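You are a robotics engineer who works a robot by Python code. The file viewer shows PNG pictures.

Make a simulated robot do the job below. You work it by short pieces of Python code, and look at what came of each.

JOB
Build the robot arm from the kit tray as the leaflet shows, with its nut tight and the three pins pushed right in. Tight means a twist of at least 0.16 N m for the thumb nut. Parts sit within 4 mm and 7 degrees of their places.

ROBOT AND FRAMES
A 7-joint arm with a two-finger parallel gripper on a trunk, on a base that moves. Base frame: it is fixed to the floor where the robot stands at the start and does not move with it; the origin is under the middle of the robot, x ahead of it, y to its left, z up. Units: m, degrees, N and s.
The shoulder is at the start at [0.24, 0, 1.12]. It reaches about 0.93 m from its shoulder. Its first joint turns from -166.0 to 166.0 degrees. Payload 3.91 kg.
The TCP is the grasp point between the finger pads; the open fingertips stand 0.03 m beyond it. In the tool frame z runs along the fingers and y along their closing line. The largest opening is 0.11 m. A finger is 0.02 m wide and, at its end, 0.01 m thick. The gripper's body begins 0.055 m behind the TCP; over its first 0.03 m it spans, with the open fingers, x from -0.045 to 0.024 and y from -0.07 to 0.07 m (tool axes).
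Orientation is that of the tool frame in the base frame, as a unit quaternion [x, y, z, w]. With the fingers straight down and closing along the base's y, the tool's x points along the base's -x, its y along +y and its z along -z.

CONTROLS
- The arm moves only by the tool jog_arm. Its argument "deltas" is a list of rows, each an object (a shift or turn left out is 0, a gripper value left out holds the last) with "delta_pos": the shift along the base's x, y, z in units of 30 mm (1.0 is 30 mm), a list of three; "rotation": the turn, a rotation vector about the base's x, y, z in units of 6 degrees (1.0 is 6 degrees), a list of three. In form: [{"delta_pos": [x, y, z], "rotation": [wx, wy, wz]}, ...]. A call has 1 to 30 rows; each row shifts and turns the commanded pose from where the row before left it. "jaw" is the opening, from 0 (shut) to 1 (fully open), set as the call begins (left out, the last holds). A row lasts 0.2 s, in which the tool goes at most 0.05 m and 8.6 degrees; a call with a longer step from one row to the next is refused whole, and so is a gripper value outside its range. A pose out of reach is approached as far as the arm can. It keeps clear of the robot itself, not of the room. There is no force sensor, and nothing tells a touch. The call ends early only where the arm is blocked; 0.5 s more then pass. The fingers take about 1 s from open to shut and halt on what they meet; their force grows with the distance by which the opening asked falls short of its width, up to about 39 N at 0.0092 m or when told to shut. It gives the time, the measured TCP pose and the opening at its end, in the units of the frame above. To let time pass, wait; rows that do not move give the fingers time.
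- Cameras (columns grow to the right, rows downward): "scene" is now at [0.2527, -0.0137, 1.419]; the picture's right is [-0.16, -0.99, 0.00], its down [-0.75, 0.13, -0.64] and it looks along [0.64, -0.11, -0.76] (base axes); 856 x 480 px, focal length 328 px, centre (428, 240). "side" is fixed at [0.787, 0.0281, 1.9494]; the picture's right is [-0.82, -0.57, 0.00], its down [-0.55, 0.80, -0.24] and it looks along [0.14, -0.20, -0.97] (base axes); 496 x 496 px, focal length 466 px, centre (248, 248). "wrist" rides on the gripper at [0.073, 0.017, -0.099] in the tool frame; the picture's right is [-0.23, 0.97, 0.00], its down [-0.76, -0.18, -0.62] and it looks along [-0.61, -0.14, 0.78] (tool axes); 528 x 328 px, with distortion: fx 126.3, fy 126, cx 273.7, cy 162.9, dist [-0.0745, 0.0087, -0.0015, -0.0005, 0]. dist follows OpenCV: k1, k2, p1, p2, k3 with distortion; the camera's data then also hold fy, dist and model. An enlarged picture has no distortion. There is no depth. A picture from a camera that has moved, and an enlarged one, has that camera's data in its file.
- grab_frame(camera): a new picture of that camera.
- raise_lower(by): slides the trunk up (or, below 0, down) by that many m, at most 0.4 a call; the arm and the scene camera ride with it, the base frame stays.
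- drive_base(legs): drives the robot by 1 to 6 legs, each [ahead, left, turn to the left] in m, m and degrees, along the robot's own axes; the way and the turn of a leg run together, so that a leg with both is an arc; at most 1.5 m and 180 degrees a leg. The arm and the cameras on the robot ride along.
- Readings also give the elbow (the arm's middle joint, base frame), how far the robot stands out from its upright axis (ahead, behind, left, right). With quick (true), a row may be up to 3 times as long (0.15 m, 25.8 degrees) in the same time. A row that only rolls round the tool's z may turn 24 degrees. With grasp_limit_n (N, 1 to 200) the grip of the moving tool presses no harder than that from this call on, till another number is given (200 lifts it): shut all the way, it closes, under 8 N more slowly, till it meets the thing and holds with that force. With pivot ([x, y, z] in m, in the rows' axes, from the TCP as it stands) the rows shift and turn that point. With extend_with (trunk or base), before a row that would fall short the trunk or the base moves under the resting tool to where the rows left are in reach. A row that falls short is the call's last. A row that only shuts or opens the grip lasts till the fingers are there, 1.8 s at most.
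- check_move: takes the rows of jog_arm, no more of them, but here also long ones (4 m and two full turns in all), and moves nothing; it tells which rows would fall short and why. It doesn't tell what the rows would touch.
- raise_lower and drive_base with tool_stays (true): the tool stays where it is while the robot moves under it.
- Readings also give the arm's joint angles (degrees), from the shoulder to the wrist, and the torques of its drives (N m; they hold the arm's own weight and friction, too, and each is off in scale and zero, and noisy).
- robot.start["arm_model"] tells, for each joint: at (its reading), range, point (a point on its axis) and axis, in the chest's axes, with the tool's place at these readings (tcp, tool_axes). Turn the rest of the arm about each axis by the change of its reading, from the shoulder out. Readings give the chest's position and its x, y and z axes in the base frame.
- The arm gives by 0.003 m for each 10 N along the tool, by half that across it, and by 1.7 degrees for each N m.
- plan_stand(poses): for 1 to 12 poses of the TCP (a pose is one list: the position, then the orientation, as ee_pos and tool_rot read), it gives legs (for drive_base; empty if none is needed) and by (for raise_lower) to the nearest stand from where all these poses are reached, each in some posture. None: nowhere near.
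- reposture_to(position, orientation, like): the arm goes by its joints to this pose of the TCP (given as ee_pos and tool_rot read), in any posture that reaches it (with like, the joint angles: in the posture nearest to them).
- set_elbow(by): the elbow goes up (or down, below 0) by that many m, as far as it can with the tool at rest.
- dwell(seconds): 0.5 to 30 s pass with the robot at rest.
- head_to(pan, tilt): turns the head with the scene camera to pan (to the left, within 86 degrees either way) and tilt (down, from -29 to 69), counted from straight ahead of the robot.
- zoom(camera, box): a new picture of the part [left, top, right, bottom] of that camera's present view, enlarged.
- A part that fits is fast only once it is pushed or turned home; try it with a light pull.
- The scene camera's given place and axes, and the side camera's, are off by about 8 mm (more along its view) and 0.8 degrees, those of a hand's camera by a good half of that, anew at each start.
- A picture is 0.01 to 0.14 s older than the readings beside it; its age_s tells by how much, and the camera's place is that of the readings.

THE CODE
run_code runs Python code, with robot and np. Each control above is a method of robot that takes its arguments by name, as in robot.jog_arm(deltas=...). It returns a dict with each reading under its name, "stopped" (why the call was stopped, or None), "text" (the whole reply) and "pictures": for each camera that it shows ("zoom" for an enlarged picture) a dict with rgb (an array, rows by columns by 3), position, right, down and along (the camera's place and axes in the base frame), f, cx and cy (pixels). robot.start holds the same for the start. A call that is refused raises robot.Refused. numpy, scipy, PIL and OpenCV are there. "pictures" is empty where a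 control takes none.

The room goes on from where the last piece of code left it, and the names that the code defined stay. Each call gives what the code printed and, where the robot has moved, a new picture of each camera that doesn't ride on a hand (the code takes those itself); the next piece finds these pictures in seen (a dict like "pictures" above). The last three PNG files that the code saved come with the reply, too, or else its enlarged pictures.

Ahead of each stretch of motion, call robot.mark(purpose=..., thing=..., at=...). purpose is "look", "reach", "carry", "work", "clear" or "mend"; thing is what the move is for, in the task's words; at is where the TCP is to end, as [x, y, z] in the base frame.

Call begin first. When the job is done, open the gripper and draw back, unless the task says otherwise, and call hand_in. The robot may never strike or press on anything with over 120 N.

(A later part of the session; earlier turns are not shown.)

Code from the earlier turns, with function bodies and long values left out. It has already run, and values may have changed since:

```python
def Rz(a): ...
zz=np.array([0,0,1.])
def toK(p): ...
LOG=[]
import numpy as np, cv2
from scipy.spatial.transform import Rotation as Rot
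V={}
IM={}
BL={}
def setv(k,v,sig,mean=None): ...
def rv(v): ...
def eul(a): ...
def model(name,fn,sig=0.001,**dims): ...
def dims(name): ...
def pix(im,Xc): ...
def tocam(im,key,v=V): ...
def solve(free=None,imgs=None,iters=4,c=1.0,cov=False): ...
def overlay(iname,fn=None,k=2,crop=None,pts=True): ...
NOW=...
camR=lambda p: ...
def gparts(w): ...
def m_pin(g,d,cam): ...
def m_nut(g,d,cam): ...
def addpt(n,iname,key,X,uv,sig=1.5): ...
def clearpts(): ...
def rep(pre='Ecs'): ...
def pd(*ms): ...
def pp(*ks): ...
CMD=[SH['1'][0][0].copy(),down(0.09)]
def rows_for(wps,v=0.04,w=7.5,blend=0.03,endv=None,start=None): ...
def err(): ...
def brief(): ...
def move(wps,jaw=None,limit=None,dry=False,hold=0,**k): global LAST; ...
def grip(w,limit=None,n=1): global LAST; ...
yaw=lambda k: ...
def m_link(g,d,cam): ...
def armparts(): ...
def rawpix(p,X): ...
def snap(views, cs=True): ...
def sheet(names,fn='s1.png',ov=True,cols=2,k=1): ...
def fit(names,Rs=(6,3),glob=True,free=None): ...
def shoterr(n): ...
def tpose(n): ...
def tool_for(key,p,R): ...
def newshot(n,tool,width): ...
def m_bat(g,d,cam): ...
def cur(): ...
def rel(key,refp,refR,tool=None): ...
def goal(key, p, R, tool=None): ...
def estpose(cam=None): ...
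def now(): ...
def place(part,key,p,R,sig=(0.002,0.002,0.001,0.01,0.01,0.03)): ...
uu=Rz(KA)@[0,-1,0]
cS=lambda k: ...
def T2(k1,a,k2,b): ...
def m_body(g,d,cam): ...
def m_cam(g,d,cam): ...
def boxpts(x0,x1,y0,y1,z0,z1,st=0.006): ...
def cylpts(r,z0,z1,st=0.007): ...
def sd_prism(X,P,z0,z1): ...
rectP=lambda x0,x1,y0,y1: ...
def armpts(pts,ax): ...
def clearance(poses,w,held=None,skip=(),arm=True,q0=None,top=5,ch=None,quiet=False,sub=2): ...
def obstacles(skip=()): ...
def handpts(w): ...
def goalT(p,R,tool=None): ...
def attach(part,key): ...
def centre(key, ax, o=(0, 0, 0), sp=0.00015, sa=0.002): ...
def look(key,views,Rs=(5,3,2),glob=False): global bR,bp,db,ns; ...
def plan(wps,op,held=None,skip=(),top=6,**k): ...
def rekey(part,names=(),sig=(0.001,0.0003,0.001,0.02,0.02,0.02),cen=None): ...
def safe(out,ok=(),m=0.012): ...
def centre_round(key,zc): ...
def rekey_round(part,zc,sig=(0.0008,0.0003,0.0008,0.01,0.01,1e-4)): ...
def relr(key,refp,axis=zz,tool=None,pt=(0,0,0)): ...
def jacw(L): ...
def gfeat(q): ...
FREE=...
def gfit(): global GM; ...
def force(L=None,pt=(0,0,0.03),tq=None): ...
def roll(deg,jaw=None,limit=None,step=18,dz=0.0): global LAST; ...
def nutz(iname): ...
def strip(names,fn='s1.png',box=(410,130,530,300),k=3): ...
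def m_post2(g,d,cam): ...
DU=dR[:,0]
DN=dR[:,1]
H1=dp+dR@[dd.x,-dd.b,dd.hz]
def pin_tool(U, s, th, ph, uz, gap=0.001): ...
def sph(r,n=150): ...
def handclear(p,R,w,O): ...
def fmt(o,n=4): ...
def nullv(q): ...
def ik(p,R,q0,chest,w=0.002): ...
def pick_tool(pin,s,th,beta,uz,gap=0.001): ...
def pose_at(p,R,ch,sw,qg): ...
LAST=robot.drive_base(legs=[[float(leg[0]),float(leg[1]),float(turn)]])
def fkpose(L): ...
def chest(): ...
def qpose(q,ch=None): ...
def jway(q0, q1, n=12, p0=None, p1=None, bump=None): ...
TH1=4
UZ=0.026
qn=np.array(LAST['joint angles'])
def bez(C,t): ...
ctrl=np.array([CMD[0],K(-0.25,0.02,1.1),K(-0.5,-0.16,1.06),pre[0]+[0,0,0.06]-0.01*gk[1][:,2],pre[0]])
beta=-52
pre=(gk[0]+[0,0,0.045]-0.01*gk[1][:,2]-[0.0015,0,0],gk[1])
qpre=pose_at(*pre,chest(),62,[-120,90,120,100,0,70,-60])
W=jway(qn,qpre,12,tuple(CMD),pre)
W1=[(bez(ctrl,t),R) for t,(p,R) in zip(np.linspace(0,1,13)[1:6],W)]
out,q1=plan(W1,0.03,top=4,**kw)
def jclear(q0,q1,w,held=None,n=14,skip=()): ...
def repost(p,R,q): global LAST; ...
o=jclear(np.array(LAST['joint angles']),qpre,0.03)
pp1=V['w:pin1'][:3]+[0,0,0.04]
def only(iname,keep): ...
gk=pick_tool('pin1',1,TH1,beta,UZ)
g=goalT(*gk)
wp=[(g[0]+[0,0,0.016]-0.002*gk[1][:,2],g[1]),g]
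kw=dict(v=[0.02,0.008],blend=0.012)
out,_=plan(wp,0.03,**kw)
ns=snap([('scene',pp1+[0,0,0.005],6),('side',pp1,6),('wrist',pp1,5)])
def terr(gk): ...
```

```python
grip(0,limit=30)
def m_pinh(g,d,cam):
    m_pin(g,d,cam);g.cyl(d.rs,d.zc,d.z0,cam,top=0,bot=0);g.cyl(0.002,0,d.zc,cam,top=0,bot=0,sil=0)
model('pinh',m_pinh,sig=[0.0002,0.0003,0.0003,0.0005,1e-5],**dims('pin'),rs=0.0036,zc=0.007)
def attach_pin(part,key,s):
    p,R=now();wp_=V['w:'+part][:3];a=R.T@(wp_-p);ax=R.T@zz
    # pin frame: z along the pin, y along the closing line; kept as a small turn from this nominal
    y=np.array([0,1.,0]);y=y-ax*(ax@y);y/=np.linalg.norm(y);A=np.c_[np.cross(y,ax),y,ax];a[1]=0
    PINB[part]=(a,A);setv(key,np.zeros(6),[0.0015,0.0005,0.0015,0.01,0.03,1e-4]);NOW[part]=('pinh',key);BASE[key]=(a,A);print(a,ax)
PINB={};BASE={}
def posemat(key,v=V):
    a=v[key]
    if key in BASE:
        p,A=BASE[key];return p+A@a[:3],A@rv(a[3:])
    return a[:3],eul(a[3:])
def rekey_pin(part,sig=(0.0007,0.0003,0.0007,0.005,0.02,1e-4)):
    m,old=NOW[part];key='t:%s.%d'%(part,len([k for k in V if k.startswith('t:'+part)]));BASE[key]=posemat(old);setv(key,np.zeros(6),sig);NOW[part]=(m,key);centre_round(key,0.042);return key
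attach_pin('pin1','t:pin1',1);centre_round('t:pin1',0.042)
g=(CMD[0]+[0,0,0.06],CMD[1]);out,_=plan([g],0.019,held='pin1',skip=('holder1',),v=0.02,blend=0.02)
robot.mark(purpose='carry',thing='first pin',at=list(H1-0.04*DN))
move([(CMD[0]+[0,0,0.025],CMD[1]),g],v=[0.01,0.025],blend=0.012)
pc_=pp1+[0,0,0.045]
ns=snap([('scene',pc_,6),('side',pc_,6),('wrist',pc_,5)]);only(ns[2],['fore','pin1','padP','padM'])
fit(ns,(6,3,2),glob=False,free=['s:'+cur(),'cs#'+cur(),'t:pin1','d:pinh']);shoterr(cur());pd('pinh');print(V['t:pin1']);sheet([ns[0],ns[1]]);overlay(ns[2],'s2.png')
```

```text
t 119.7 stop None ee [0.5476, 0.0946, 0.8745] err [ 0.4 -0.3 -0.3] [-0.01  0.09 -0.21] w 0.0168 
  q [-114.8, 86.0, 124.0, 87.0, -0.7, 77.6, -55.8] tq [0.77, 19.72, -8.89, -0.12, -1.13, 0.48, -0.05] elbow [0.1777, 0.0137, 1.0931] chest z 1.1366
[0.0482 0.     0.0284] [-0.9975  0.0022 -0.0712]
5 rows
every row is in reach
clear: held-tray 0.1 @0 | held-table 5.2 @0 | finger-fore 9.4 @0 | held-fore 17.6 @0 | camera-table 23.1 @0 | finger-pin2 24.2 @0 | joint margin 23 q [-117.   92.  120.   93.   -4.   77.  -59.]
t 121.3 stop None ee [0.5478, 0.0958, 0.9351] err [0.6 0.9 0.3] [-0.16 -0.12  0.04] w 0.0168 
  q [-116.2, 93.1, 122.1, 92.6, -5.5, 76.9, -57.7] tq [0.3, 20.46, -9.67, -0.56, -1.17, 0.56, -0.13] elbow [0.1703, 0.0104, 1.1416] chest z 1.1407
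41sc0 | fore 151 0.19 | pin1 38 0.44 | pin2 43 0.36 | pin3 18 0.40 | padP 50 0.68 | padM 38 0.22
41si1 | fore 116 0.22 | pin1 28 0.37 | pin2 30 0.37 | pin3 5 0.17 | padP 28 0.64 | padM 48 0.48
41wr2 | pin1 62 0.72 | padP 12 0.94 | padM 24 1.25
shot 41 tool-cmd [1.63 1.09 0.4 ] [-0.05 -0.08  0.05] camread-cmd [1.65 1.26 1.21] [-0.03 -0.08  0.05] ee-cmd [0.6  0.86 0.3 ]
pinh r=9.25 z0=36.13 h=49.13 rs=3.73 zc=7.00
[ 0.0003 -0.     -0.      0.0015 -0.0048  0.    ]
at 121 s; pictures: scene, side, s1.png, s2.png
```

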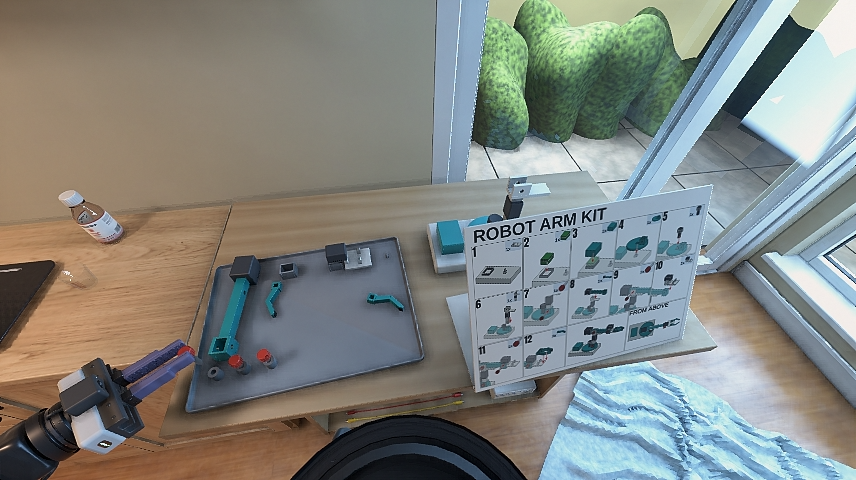

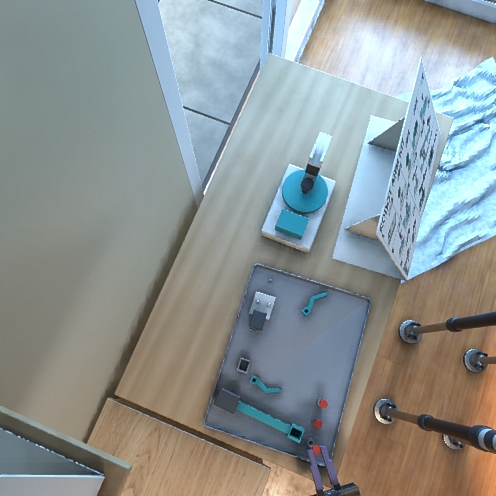

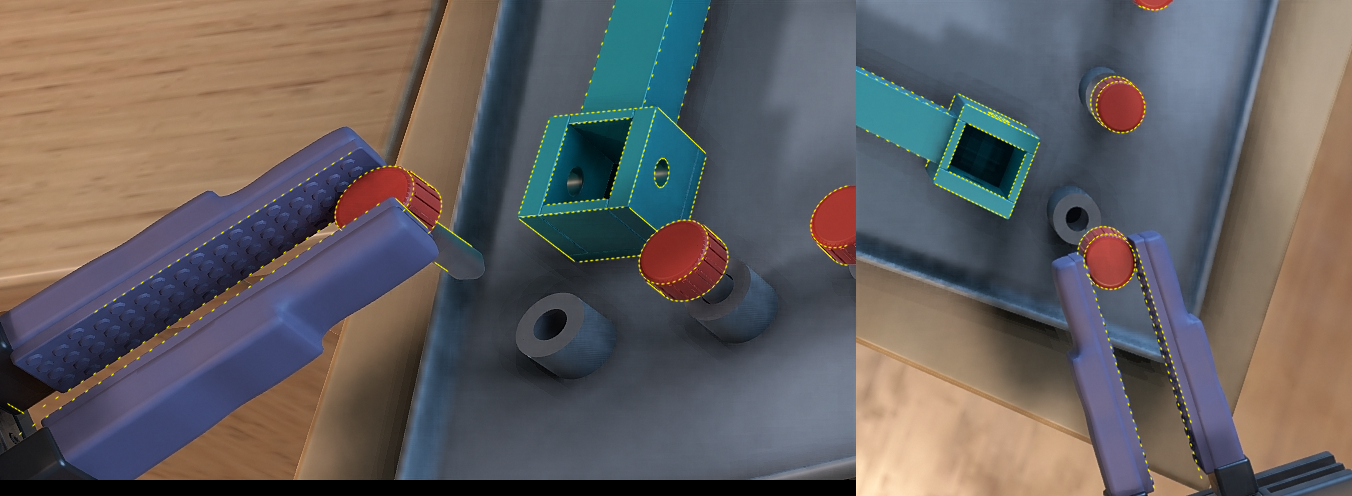

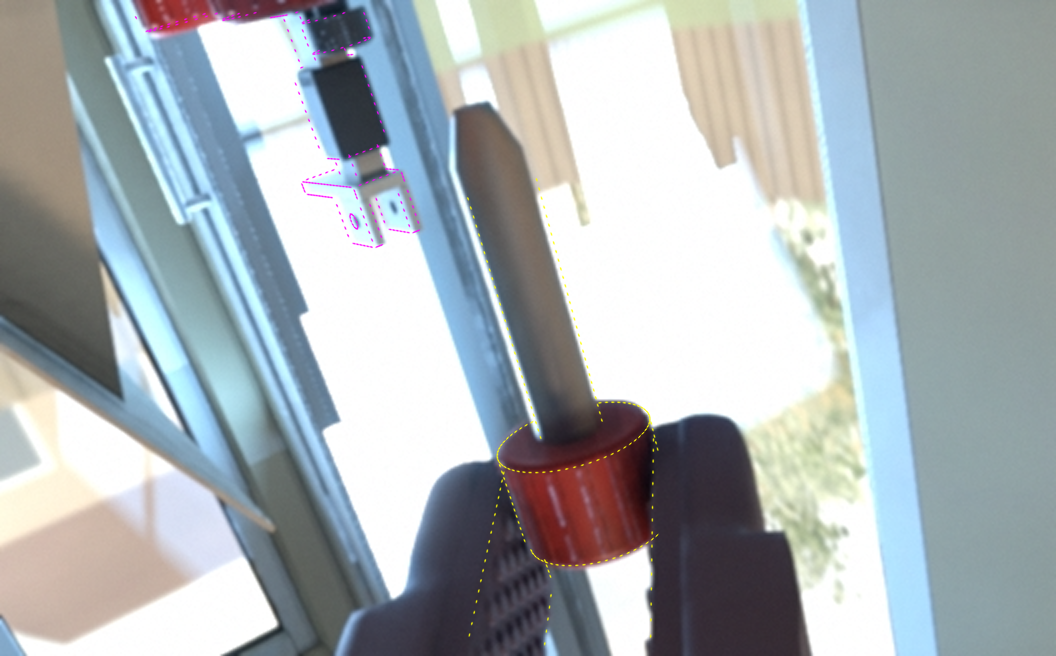

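```python
im=IM[ns[2]];t_,R_=tocam(im,'t:pin1');zs=np.arange(-0.006,0.008,0.0001);uv=pix(im,np.c_[0*zs,0*zs,zs]@R_.T+t_);d=np.linalg.norm(uv-[236.5,53.5],axis=1);ZTIP=zs[d.argmin()];print('tip z',ZTIP,d.min())
def pin_goal(key,mouth,dep,ph,axis=None):
    # dep: gap left between the head and the mouth; ph: lean to the left about the pin
    axis=DN if axis is None else axis
    a,A=posemat(key);f=np.radians(ph);up_=np.cos(f)*zz-np.sin(f)*DU;up_=up_-axis*(axis@up_);up_/=np.linalg.norm(up_)
    ax=A[:,2];b=np.array([0,0,-1.]);b=b-ax*(ax@b);b/=np.linalg.norm(b)
    R=np.c_[-axis,up_,np.cross(-axis,up_)]@np.c_[ax,b,np.cross(ax,b)].T
    U=a+A@[0,0,dims('pinh').z0];return mouth-dep*axis-R@U,R
dp=V['w:disc3'][:3];dd=dims('disc');dR=Rz(yaw('w:disc3'));DU,DN=dR[:,0],dR[:,1];H1=dp+dR@[dd.x,-dd.b,dd.hz];print(toK(H1))
st=pin_goal('t:pin1',H1,0.0425,29);ab=(st[0]-0.075*st[1][:,2]+0.004*DN*0,st[1]);via=(ab[0]-0.2*uu+[0,0,0.03],st[1])
qv=pose_at(*via,chest(),72,[-60,100,100,120,80,45,-80]);print(qv.round())
qn=np.array(LAST['joint angles']);jclear(qn,qv,0.017,'pin1');print([toK(qpose(qn+t*(qv-qn))[0]).round(2).tolist() for t in np.linspace(0,1,6)])
_,po=rows_for([ab,st],start=via,v=[0.035,0.015],blend=0.015);out,qs=clearance([via]+po,0.017,'pin1',q0=qv,top=9);print(len(po))
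_,po=rows_for([pin_goal('t:pin1',H1,0.011,24)],start=st,v=0.004,blend=0.005);out,qe=clearance([st]+po,0.017,None,q0=qs,top=8);print(len(po))
```

```text
tip z -0.0002999999999999852 2.770651441040155
[ 0.0332 -0.0157  0.8813]
[-73. 108.  94. 123.  57.  53. -41.]
joint way: held-pin2 24 @0.07 | held-fore 28 @0.07 | held-holder1 40 @0 | camera-table 43 @0 | held-holder2 45 @0.07 | held-pin3 48 @0.21
[[-0.57, -0.23, 0.94], [-0.5, -0.18, 0.94], [-0.43, -0.14, 0.95], [-0.37, -0.11, 0.96], [-0.29, -0.09, 0.98], [-0.22, -0.08, 1.0]]
clear: held-disc 6.4 @12 | finger-disc 6.6 @12 | held-nut 11.1 @9 | held-post 12.6 @9 | camera-post 12.7 @12 | wrist-leaflet 13.5 @9 | finger-base 17.8 @12 | held-base 21.7 @12 | bracket-post 26.9 @12 | joint margin 13 q [-33. 105. 109. 117.  84.  37. -81.]
12
clear: finger-disc 3.9 @7 | camera-post 5.3 @4.5 | rail-post 6.5 @9 | flange-post 12.7 @9 | finger-nut 13.8 @9 | wrist-leaflet 14.0 @0 | finger-post 16.8 @9 | finger-base 17.3 @5 | joint margin 19 q [-29. 105. 109. 110.  79.  43. -76.]
9
at 121 s; pictures: none, as the robot has not moved
```

```python
W=jway(qn,qv,10,tuple(CMD),via,bump=[0,0,0.045])
abc=(ab[0]-[0.0012,0.0003,0],ab[1])
wp=W+[(abc[0]-0.05*uu+[0,0,0.012],ab[1]),abc];kw=dict(v=[0.045]*11+[0.025],w=8,blend=0.02)
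out,qa=plan(wp,0.017,held='pin1',top=8,**kw)
_,po=rows_for([st],start=ab,v=0.015,blend=0.015);out2,qs=clearance([ab]+po,0.017,'pin1',q0=qa,top=6)
```

```text
23 rows
every row is in reach
clear: held-post 25.7 @23 | bump-leaflet 27.9 @21 | held-pin2 28.0 @1.5 | flange-leaflet 31.3 @23 | held-fore 33.9 @1 | wrist-leaflet 34.1 @23 | held-nut 34.8 @23 | held-holder1 38.2 @0 | joint margin 8 q [-41. 114. 103. 121.  70.  38. -72.]
clear: held-disc 6.4 @6 | finger-disc 6.6 @6 | held-nut 11.1 @3 | held-post 12.4 @3 | camera-post 12.7 @6 | wrist-leaflet 13.7 @3 | joint margin 11 q [-32. 106. 110. 117.  83.  36. -81.]
at 121 s; pictures: scene, side
```

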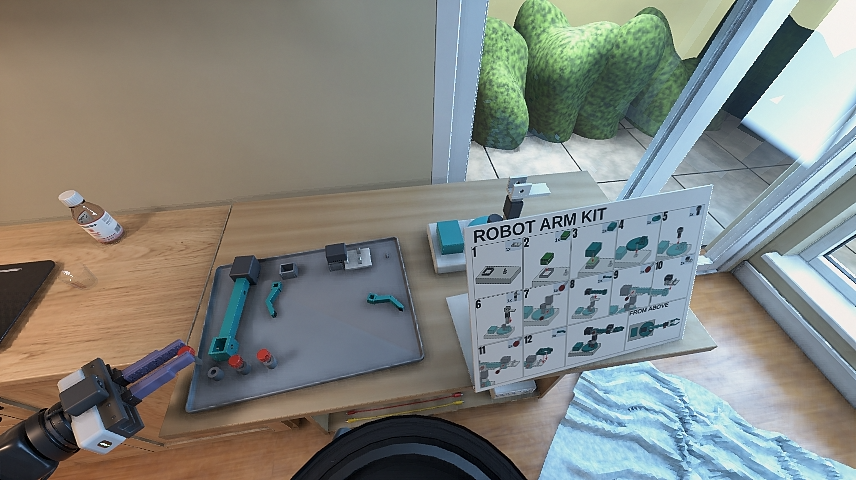

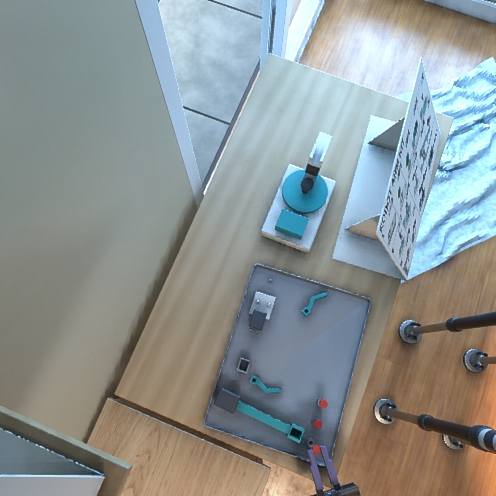

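```python
robot.mark(purpose='carry',thing='first pin',at=list(st[0]))
move(wp,**kw)
k1=rekey_pin('pin1')
ptip=H1-0.006*DN-0.075*st[1][:,2]
ns=snap([('wrist',ptip,5),('wrist',H1+[0,0,0.02],4),('wrist',H1+[0,0,0.08],2.2),('scene',ptip+[0,0,0.07],5),('side',H1+[0,0,0.05]-0.03*uu,6)])
fit(ns,(8,5,3,2),glob=False,free=['s:'+cur(),'cs#'+cur(),k1]);shoterr(cur());print(V[k1][:3]*1000,np.degrees(V[k1][3:]));sheet(ns[:3]+[ns[4]]);overlay(ns[3],'s2.png',k=1)
```

```text
t 126.4 stop None ee [0.8266, -0.4154, 0.9701] err [ 2.9 -0.2  1.6] [0.16 0.2  0.21] w 0.0168 
  q [-42.3, 107.1, 97.3, 120.4, 74.7, 46.4, -74.8] tq [0.81, 16.14, -10.49, -1.7, -0.07, -0.82, -0.07] elbow [0.6015, -0.0243, 1.2332] chest z 1.1314
42wr0 | disc 54 0.82 | base 15 1.44 | post 30 1.10 | nut 31 0.58 | pin1 32 0.59
42wr1 | disc 63 0.86 | base 10 1.15 | post 78 0.77 | nut 45 0.76 | pin1 8 0.60
42wr2 | cov 21 1.19 | disc 65 0.63 | base 42 0.61 | post 48 0.31 | nut 23 0.80 | pin1 26 0.39 | padP 10 0.19 | padM 9 1.12
42sc3 | cov 43 0.31 | base 12 0.16 | post 54 0.32
42si4 | cov 49 0.29 | disc 79 1.00 | base 23 0.71 | post 183 0.22 | nut 16 0.17
shot 42 tool-cmd [3.51 0.63 1.71] [0.15 0.14 0.13] camread-cmd [4.08 0.18 2.14] [0.15 0.21 0.13] ee-cmd [ 2.85 -0.22  1.59]
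[-0.6259 -0.1548 -0.4147] [-0.0411 -0.0707 -0.    ]
at 126 s; pictures: scene, side, s1.png, s2.png
```

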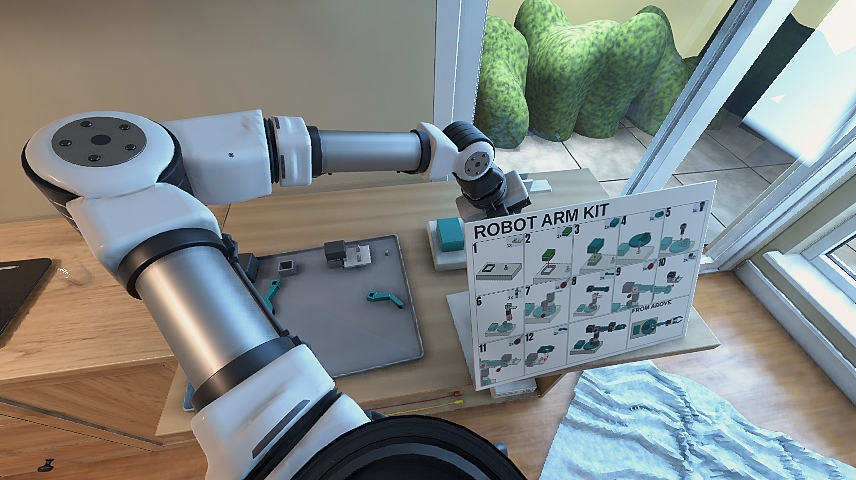

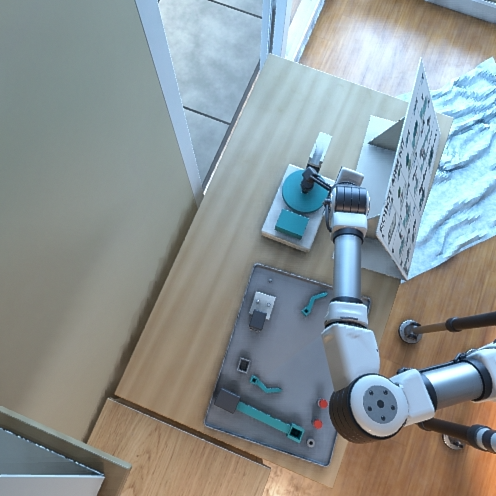

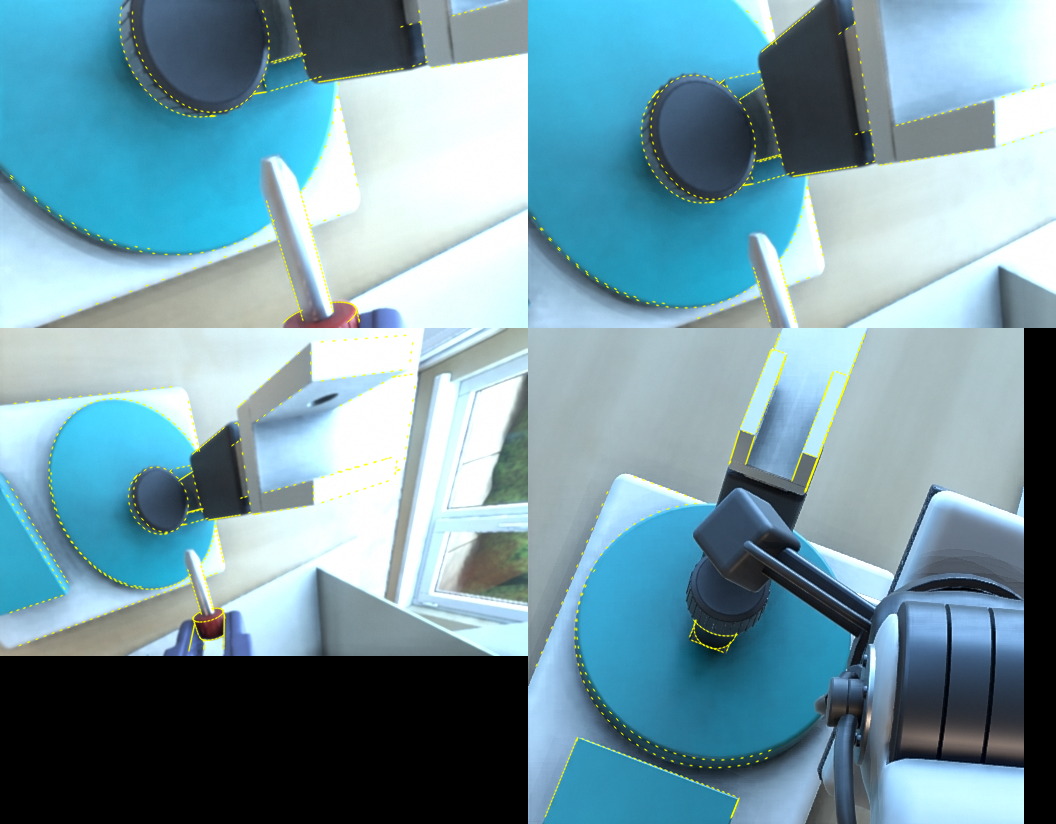

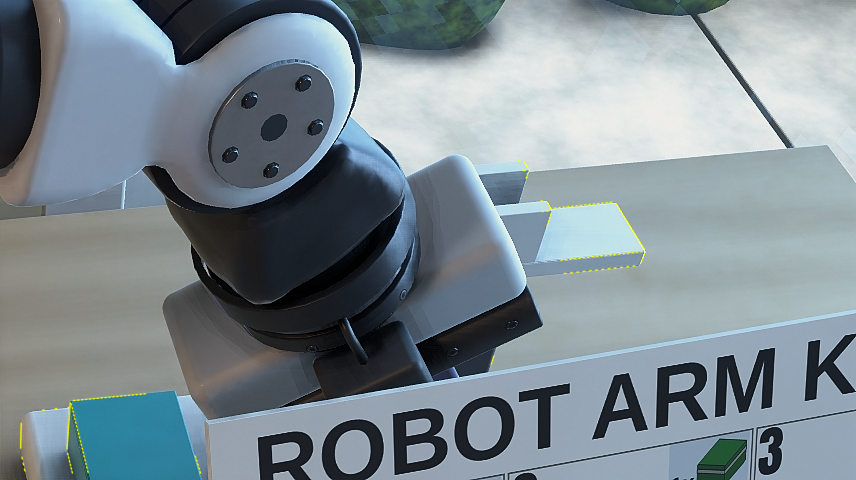

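```python
NOW['pin1']=('pinh','t:pin1');k1='t:pin1'
for n in ns: IM[n]['parts']['pin1']=NOW['pin1']
fit(ns,(3,2));shoterr(cur());print(V[k1][:3]*1000,np.degrees(V[k1][3:]));pp('w:disc3','w:post2')
def prel(key,mouth,tool=None,axis=None):
    axis=DN if axis is None else axis
    tp,tR=tool or tpose(cur());a,A=posemat(key);tip=tp+tR@a;ax=-(tR@A)[:,2];U=tip-ax*dims('pinh').z0
    print('tip u,n,z',(dR.T@(tip-mouth)*1000).round(2),'head',(dR.T@(U-mouth)*1000).round(2),'axis u,z deg',np.degrees((dR.T@ax)[[0,2]]).round(2));return tip,U
st=pin_goal(k1,H1,0.0425,29.5);g=goalT(*st);g=(g[0]+[0.0007,0,0.0005],g[1])
kw=dict(v=0.016,blend=0.02);out,_=plan([g],0.017,held='pin1',top=7,**kw)
robot.mark(purpose='carry',thing='first pin',at=list(g[0]))
move([g],**kw);force()
V1=[('wrist',H1-0.015*DN,5),('wrist',H1-0.04*DU,3),('wrist',H1+[0,0,0.04],2.2),('scene',H1+[0,0,0.15]-0.05*DN-0.03*uu,4),('side',H1+[0,0,0.05]-0.03*uu,6)]
ns=snap(V1);fit(ns,(8,5,3,2),glob=False,free=['s:'+cur(),'cs#'+cur()]);shoterr(cur());prel(k1,H1);sheet(ns[:3]+[ns[4]])
```

```text
42wr0 | disc 54 0.76 | base 15 1.49 | post 36 1.35 | nut 31 0.55 | pin1 30 0.59
42wr1 | disc 65 0.81 | base 10 1.17 | post 78 0.72 | nut 45 0.75 | pin1 7 0.82
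42wr2 | cov 21 1.13 | disc 65 0.62 | base 42 0.62 | post 48 0.25 | nut 23 0.80 | pin1 26 0.50 | padP 10 0.19 | padM 10 1.18
42sc3 | cov 43 0.32 | base 12 0.22 | post 54 0.32
42si4 | cov 49 0.28 | disc 79 0.99 | base 23 0.69 | post 181 0.24 | nut 16 0.20
shot 42 tool-cmd [3.6  0.55 1.73] [0.15 0.18 0.13] camread-cmd [4.08 0.18 2.14] [0.15 0.21 0.13] ee-cmd [ 2.85 -0.22  1.59]
[-0.0047 -0.0596 -0.1047] [ 0.0648 -0.0435 -0.    ]
w:disc3 [ 0.9041 -0.413   0.8526] [ -0.02   0.26 -77.44]
w:post2 [ 0.9116 -0.4451  0.865 ] [ -0.07  -0.13 -76.77]
7 rows
every row is in reach
clear: finger-disc 8.4 @7 | held-disc 9.3 @7 | wrist-leaflet 12.5 @5 | held-nut 12.8 @3.5 | camera-post 14.2 @7 | held-post 14.3 @3 | finger-base 16.4 @7 | joint margin 17 q [-35. 102. 106. 118.  85.  40. -81.]
t 128.1 stop None ee [0.8368, -0.4503, 0.901] err [ 1.3 -0.9 -0.7] [ 0.11 -0.17 -0.06] w 0.0168 
  q [-34.3, 102.8, 106.4, 117.4, 84.8, 39.8, -80.7] tq [0.72, 17.62, -10.25, -0.66, 0.07, -0.69, -0.02] elbow [0.6378, -0.0531, 1.2009] chest z 1.1316
force by hand u,n,z [-6.9 -0.1 -0.8] j7 0.04
43wr0 | disc 31 1.20 | base 8 1.13 | post 37 0.20 | nut 13 0.43 | pin1 52 0.62 | padP 5 0.50 | padM 3 0.28
43wr1 | cov 16 0.88 | disc 48 0.94 | base 16 0.36 | post 36 0.49 | nut 29 0.88 | pin1 39 0.41 | padP 17 0.35 | padM 22 1.06
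43wr2 | cov 8 0.42 | disc 31 0.71 | base 18 0.38 | post 33 0.69 | nut 23 0.78 | pin1 24 0.51 | padP 8 0.28 | padM 18 0.98
43sc3 | cov 89 0.38 | base 22 0.19 | post 40 0.27
43si4 | cov 49 0.29 | disc 80 0.89 | base 24 0.69 | post 175 0.21 | nut 30 0.38
shot 43 tool-cmd [1.31 0.02 0.19] [ 0.04 -0.09 -0.09] camread-cmd [ 1.76 -0.47  0.33] [ 0.05 -0.06 -0.07] ee-cmd [ 1.31 -0.85 -0.71]
tip u,n,z [ 0.42 -8.02 -0.8 ] head [  0.28 -44.13  -0.95] axis u,z deg [0.22 0.24]
at 128 s; pictures: scene, side, s1.png
```

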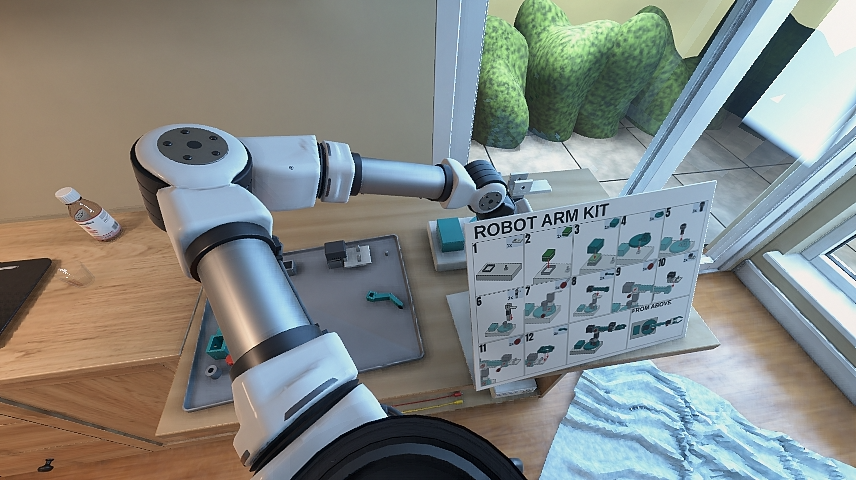

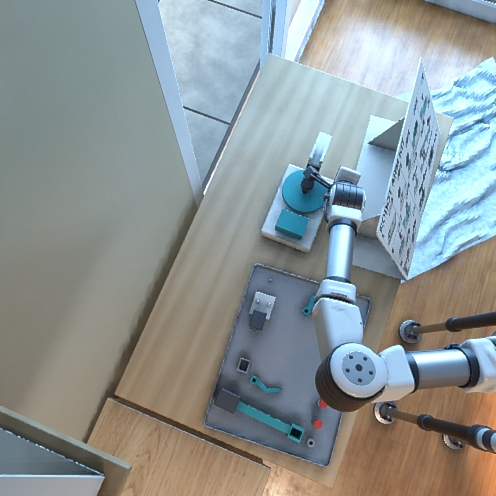

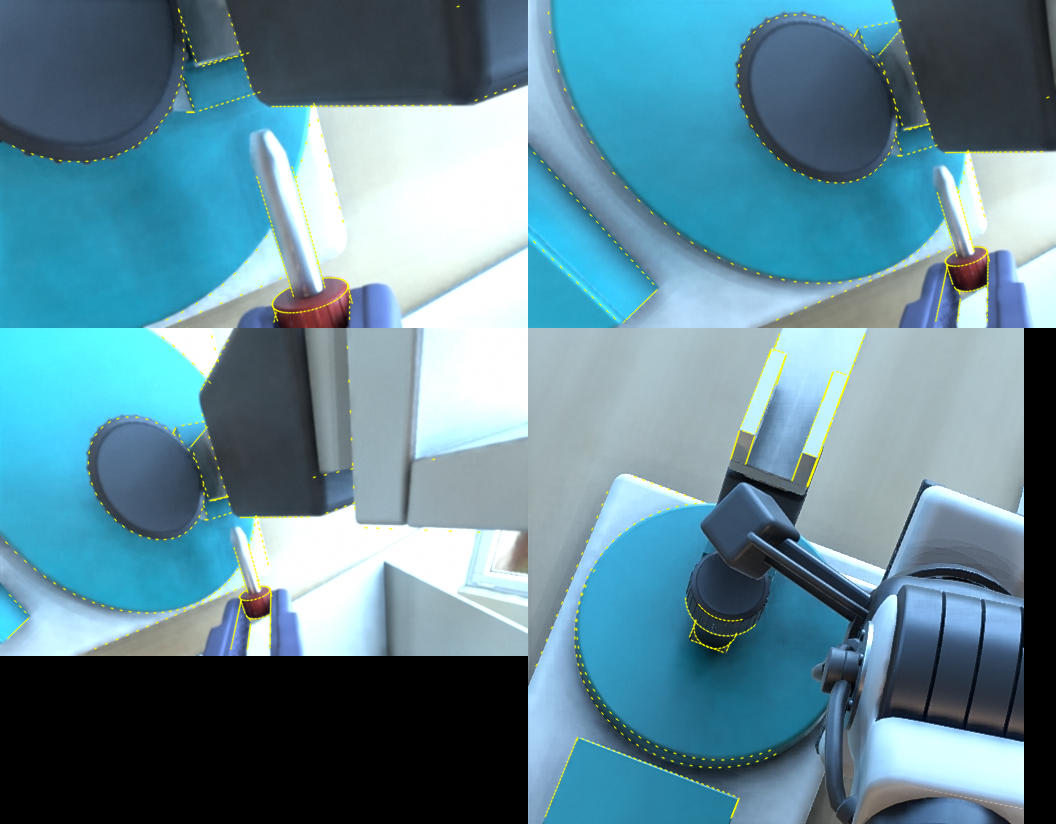

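```python
FREE+=[L for p_,R_,L in LOG if L['clock'] in(96.8,98.2,109.9,115.2,117.3,118.5,121.3,126.4,128.1)];print(gfit());force()
g1=goalT(*pin_goal(k1,H1,0.040,29.5));g2=goalT(*pin_goal(k1,H1,0.029,29))
robot.mark(purpose='work',thing='first pin',at=list(goalT(*pin_goal(k1,H1,0.011,25))[0]))
move([g1,g2],v=[0.003,0.003],blend=0.004);force(pt=(0.04,0,0.028))
ns=snap(V1);fit(ns,(6,3,2),glob=False,free=['s:'+cur(),'cs#'+cur()]);shoterr(cur());prel(k1,H1);sheet([ns[0],ns[2]])
```

```text
[0.3855 0.357  0.3517 0.3089 0.0771 0.0691 0.0383]
force by hand u,n,z [-0.9 -0.1  0.6] j7 0.04
t 129.6 stop None ee [0.8502, -0.4471, 0.9035] err [-0.1 -0.9  0.6] [-0.1   0.1  -0.31] w 0.0168 
  q [-33.7, 102.1, 105.9, 114.4, 82.2, 41.5, -77.3] tq [-0.03, 17.36, -9.55, -1.31, 0.18, -0.56, -0.19] elbow [0.6444, -0.0571, 1.1959] chest z 1.1317
force by hand u,n,z [-0.4  1.2 -1.6] j7 -0.13
44wr0 | disc 29 1.25 | base 4 1.38 | post 28 0.45 | nut 26 0.93 | pin1 52 0.66 | padP 13 0.54 | padM 18 1.47
44wr1 | cov 32 1.73 | disc 51 1.00 | base 16 0.44 | post 40 0.40 | nut 32 0.79 | pin1 38 0.81 | padP 22 0.45 | padM 36 0.62
44wr2 | cov 12 0.37 | disc 36 1.07 | base 18 0.40 | post 53 0.59 | nut 20 0.53 | pin1 27 0.80 | padP 16 0.26 | padM 27 0.65
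44sc3 | cov 104 0.36 | base 26 0.26 | post 47 0.29
44si4 | cov 49 0.31 | disc 70 0.97 | base 19 0.81 | post 166 0.23 | nut 33 0.32
shot 44 tool-cmd [ 0.23 -0.    0.59] [-0.07 -0.05 -0.37] camread-cmd [ 0.76 -0.03  1.03] [-0.03  0.03 -0.35] ee-cmd [-0.1  -0.93  0.64]
tip u,n,z [0.07 5.98 0.37] head [ -0.1  -30.14   0.41] axis u,z deg [ 0.27 -0.06]
at 130 s; pictures: scene, side, s1.png
```

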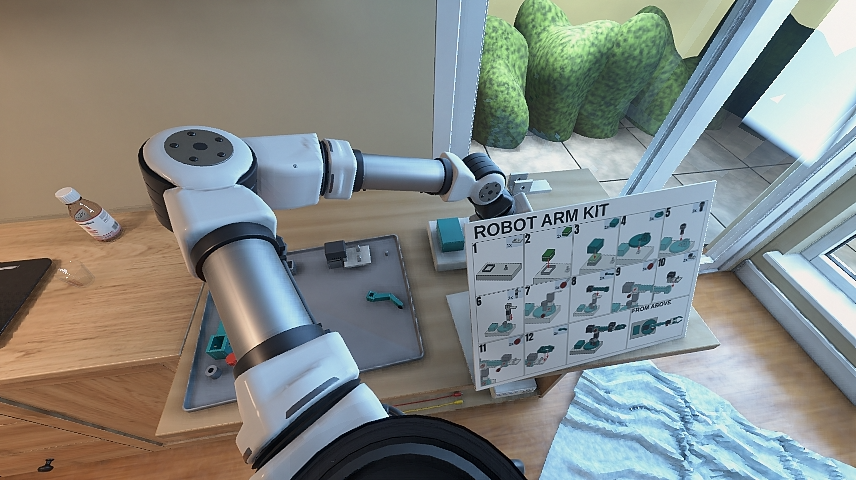

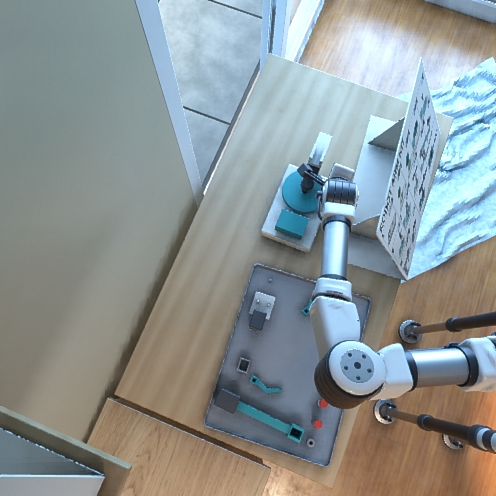

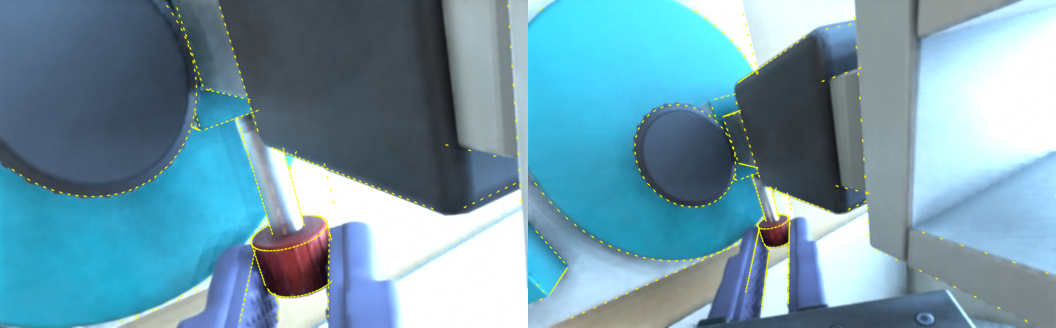

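```python
g1=goalT(*pin_goal(k1,H1,0.021,28.5));g1=(g1[0]-[0.0005,0,0],g1[1])
robot.mark(purpose='work',thing='first pin',at=list(goalT(*pin_goal(k1,H1,0.011,25))[0]))
move([g1],v=0.003,blend=0.004);F=force(pt=(0.04,0,0.028))
if F@DN<5:
    g2=goalT(*pin_goal(k1,H1,0.0105,25));g2=(g2[0]-[0.0005,0,0],g2[1]);out,_=plan([g2],0.017,top=5,v=0.003,blend=0.004)
    move([g2],v=0.003,blend=0.004);F=force(pt=(0.03,0,0.028))
ns=snap(V1);fit(ns,(6,3,2),glob=False,free=['s:'+cur(),'cs#'+cur()]);shoterr(cur());prel(k1,H1);sheet([ns[0],ns[2],ns[4]],cols=3)
```

```text
t 130.7 stop None ee [0.8581, -0.4448, 0.9033] err [-0.6 -0.2  0.7] [-0.12 -0.23  0.01] w 0.0168 
  q [-32.9, 102.1, 106.0, 113.0, 82.0, 42.0, -77.1] tq [0.91, 16.71, -9.43, -1.88, 0.06, -0.51, -0.17] elbow [0.6461, -0.0583, 1.1981] chest z 1.1317
force by hand u,n,z [ 0.9  1.4 -3.8] j7 -0.11
7 rows
every row is in reach
clear: rail-post -1.9 @7 | finger-disc 2.5 @2 | finger-nut 5.7 @7 | finger-post 8.3 @7 | flange-post 8.6 @7 | joint margin 21 q [-30. 103. 106. 109.  80.  46. -76.]
t 132.4 stop None ee [0.877, -0.4408, 0.904] err [-0.7  1.3  1.1] [-0.17 -0.22 -0.34] w 0.0168 
  q [-29.9, 103.1, 106.1, 108.5, 79.9, 46.0, -75.2] tq [-2.84, 19.05, -8.83, -3.72, 0.96, -0.39, -0.06] elbow [0.6558, -0.073, 1.2032] chest z 1.1309
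force by hand u,n,z [-0.9  5.9 -2.5] j7 0.00
45wr0 | disc 31 1.21 | post 32 1.18 | nut 70 0.83 | pin1 10 0.75 | padP 4 1.41 | padM 41 1.03
45wr1 | cov 46 0.99 | disc 87 0.74 | base 15 0.27 | post 31 0.94 | nut 50 0.48 | pin1 7 0.60 | padP 10 0.40 | padM 38 0.64
45wr2 | cov 24 0.77 | disc 78 0.57 | base 14 0.25 | post 34 1.07 | nut 37 0.42 | pin1 6 0.74 | padP 7 0.39 | padM 28 0.69
45sc3 | cov 105 0.45 | base 29 0.23 | post 15 1.52
45si4 | cov 44 0.29 | disc 58 0.97 | base 12 0.84 | post 17 0.78 | nut 17 0.29
shot 45 tool-cmd [ 0.   -0.01  1.65] [-0.21 -0.2  -0.31] camread-cmd [0.68 0.36 1.9 ] [-0.15 -0.25 -0.34] ee-cmd [-0.7   1.25  1.06]
tip u,n,z [-0.32 33.62  0.88] head [-0.12 -2.5   0.73] axis u,z deg [-0.33  0.23]
at 132 s; pictures: scene, side, s1.png
```

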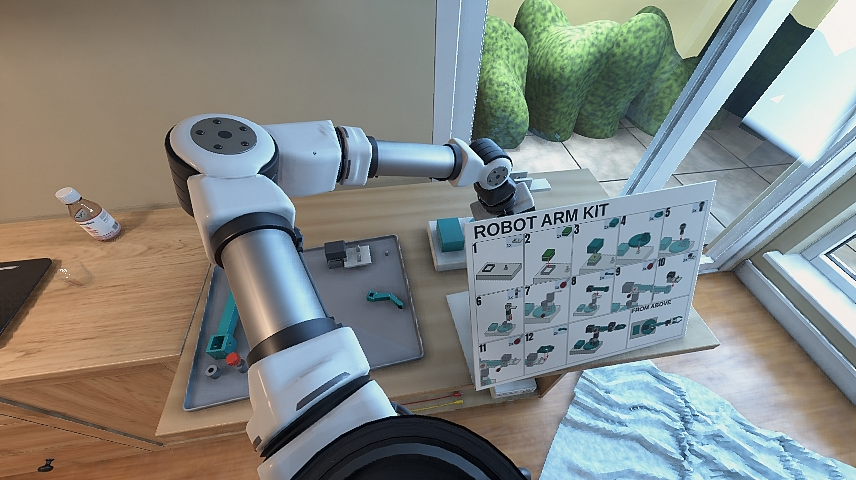

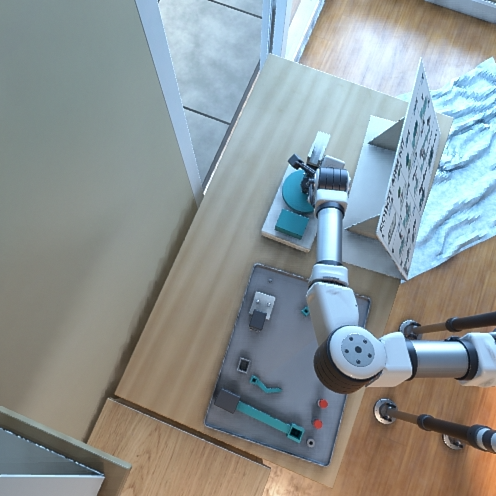

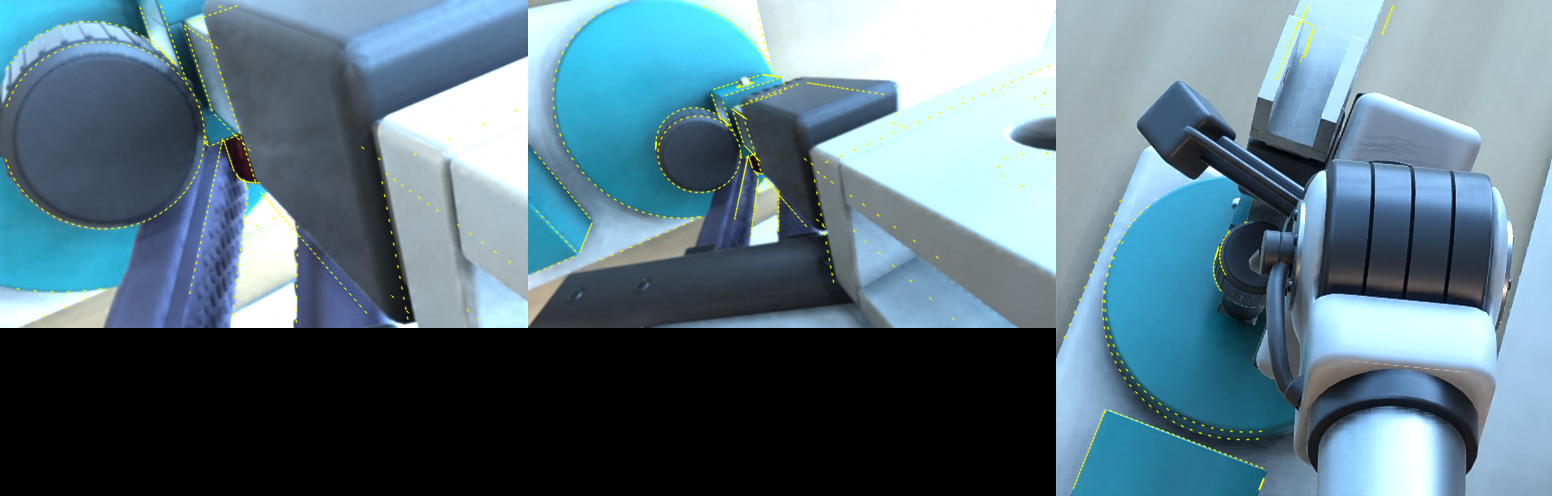

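```python
print(V1)
ns=snap(V1)
print(ns)
sheet(ns,ov=False)
force()
```

```text
[('wrist', array([ 0.8817, -0.4518,  0.8813]), 5), ('wrist', array([ 0.8877, -0.4095,  0.8813]), 3), ('wrist', array([ 0.8964, -0.4485,  0.9213]), 2.2), ('scene', array([ 0.8409, -0.4302,  1.0313]), 4), ('side', array([ 0.8897, -0.4193,  0.9313]), 6)]
['46wr0', '46wr1', '46wr2', '46sc3', '46si4']
force by hand u,n,z [-1.1  5.5 -2.3] j7 0.00
at 132 s; pictures: s1.png
```

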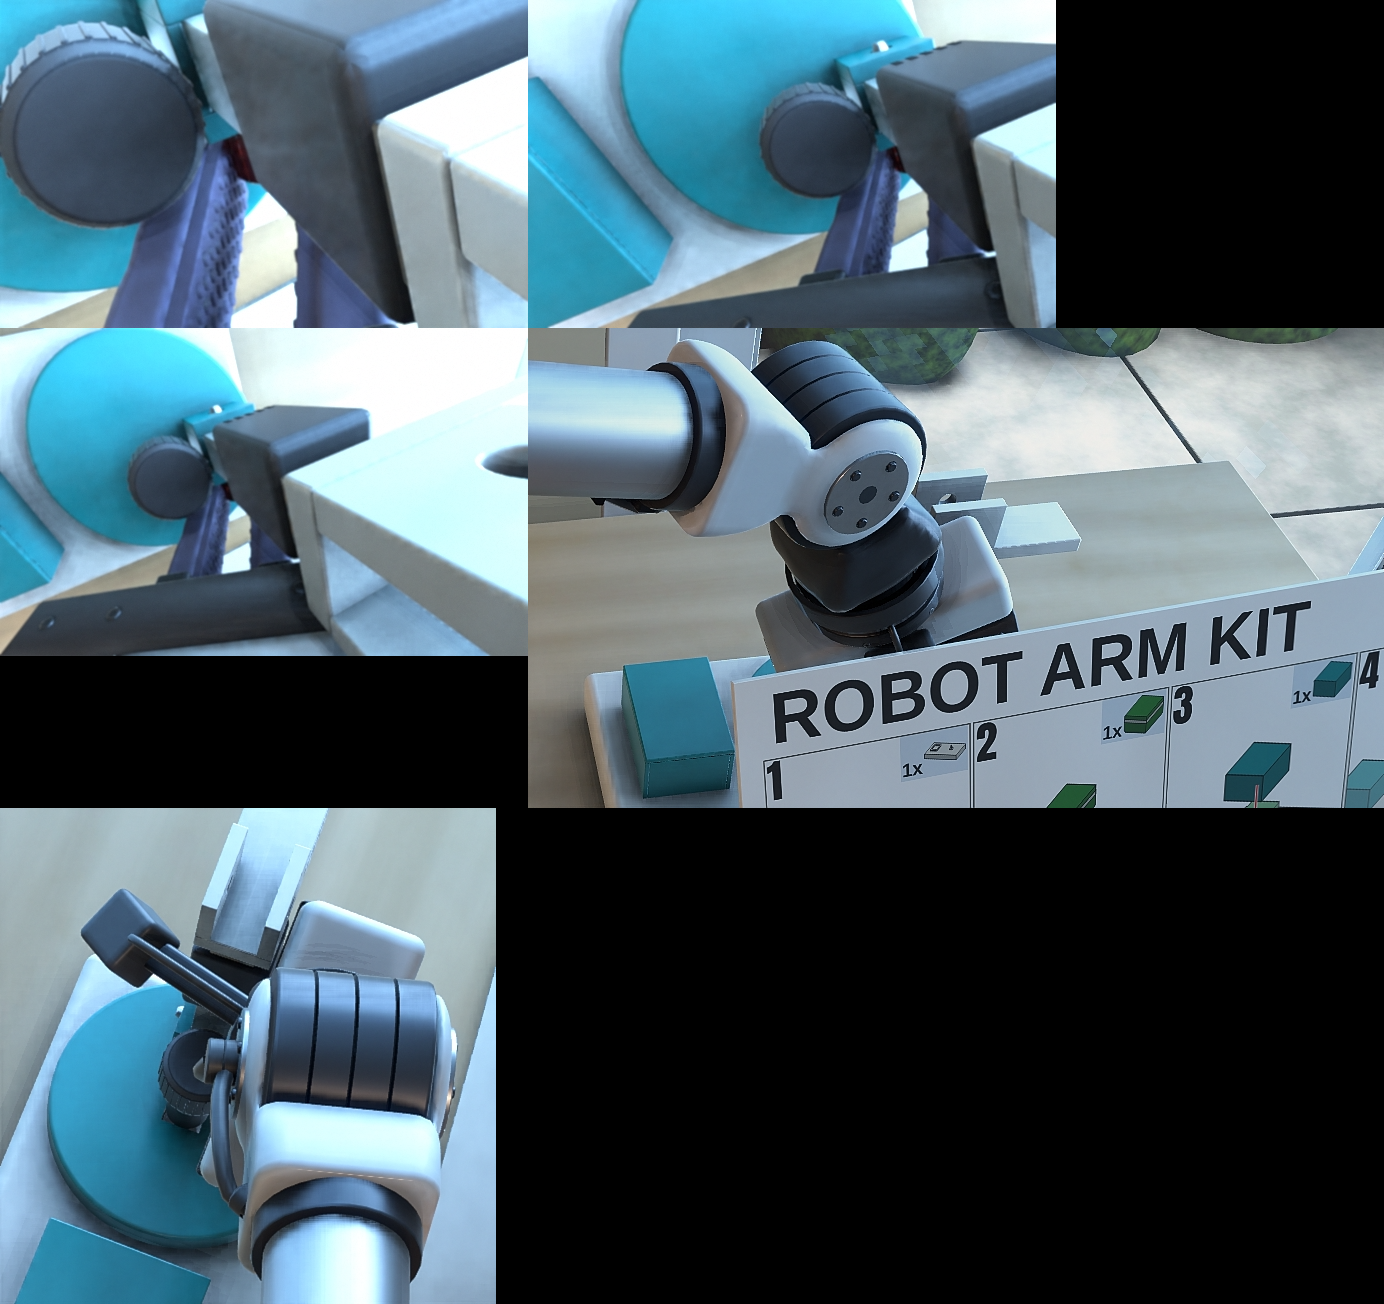

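```python
for k in ns:
    IM[k]['skip']=['post']
fit(ns,(4,2.5),glob=False,free=['s:'+cur(),'cs#'+cur()])
shoterr(cur())
tip,U=prel(k1,H1)
tp,tR=tpose(cur())
print('tool K',toK(tp),'axes in disc frame\n',(dR.T@tR).round(3))
pd('pinh')
print({k:v.shape for k,v in handpts(0.02).items()})
```

```text
46wr0 | disc 36 0.71 | base 4 1.35 | nut 75 0.50 | pin1 10 0.75 | padP 6 1.49 | padM 44 1.04
46wr1 | cov 45 0.17 | disc 90 0.89 | base 15 0.58 | nut 51 0.42 | pin1 7 0.94 | padP 10 0.37 | padM 38 0.66
46wr2 | cov 23 0.28 | disc 82 0.50 | base 16 0.40 | nut 37 0.38 | pin1 6 0.74 | padP 7 0.39 | padM 29 0.69
46sc3 | cov 107 0.42 | base 29 0.41
46si4 | cov 44 0.30 | disc 62 0.97 | base 12 0.84 | nut 17 0.28
shot 46 tool-cmd [ 0.11 -0.09  2.34] [-0.15 -0.24 -0.33] camread-cmd [0.68 0.36 1.9 ] [-0.15 -0.25 -0.34] ee-cmd [-0.7   1.25  1.06]
tip u,n,z [-0.22 33.72  1.6 ] head [-0.03 -2.39  1.42] axis u,z deg [-0.3   0.28]
tool K [ 0.0228 -0.0323  0.9053] axes in disc frame
 [[-0.034  0.91   0.414]
 [ 0.997  0.002  0.079]
 [ 0.071  0.415 -0.907]]
pinh r=9.25 z0=36.12 h=49.14 rs=3.86 zc=7.00
{'rail': (826, 3), 'bump': (260, 3), 'flange': (418, 3), 'camera': (152, 3), 'bracket': (108, 3), 'finger': (1172, 3)}
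(wps, v=0.04, w=7.5, blend=0.03, endv=None, start=None)
at 132 s; pictures: none, as the robot has not moved
```

```python
OFF=np.array([0.001,-0.0004,0.0003])
E0=H1-(0.0024+0.013)*DN; E1=H1-0.013*DN
pb,Rb=pin_tool(E0,1,7,25,0.0265,gap=0.003)
pp_,Rp_=pin_tool(E1,1,7,25,0.0265,gap=-0.001)
print('back',(dR.T@(pb-OFF-CMD[0])*1000).round(1),np.degrees(Rot.from_matrix(Rb@CMD[1].T).as_rotvec()).round(1))
out,q=plan([(pb-OFF,Rb)],0.023,skip=('pin1',),top=10,v=0.008,w=2)
print(clearance([(pb,Rb),(pp_,Rp_)],0.0,skip=('pin1',),q0=q,top=8)[1])
print({k:round(v*1000,1) for k,v in handclear(pb,Rb,0.023,obstacles(('pin1',))).items()})
```

```text
back [ -0.6 -16.1   0.4] [-0.1 -2.6  0.6]
4 rows
every row is in reach
clear: rail-post -1.9 @0 | finger-disc 1.7 @2.5 | finger-nut 5.7 @0 | camera-post 5.9 @4 | finger-post 8.3 @0 | flange-post 8.6 @0 | finger-base 15.4 @2.5 | bracket-post 18.6 @4 | wrist-leaflet 24.4 @4 | rail-nut 33.3 @0 | joint margin 19 q [-31. 105. 107. 114.  85.  43. -82.]
clear: camera-post 5.5 @0 | finger-disc 7.1 @0.5 | rail-post 9.2 @1 | finger-nut 15.0 @1 | finger-post 17.7 @1 | bracket-post 18.2 @0 | flange-post 18.3 @1 | finger-base 20.5 @0 | joint margin 19 q [-31. 105. 107. 112.  85.  43. -81.]
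[-30.5565 104.8282 107.171  112.1232  84.5246  43.0367 -80.731 ]
{('rail', 'disc'): np.float64(66.0), ('rail', 'post'): np.float64(15.6), ('rail', 'nut'): np.float64(39.8), ('flange', 'post'): np.float64(22.9), ('camera', 'post'): np.float64(5.5), ('bracket', 'post'): np.float64(18.2), ('finger', 'table'): np.float64(46.7), ('finger', 'disc'): np.float64(2.0), ('finger', 'base'): np.float64(15.7), ('finger', 'post'): np.float64(23.6), ('finger', 'nut'): np.float64(20.7)}
at 132 s; pictures: scene, side
```

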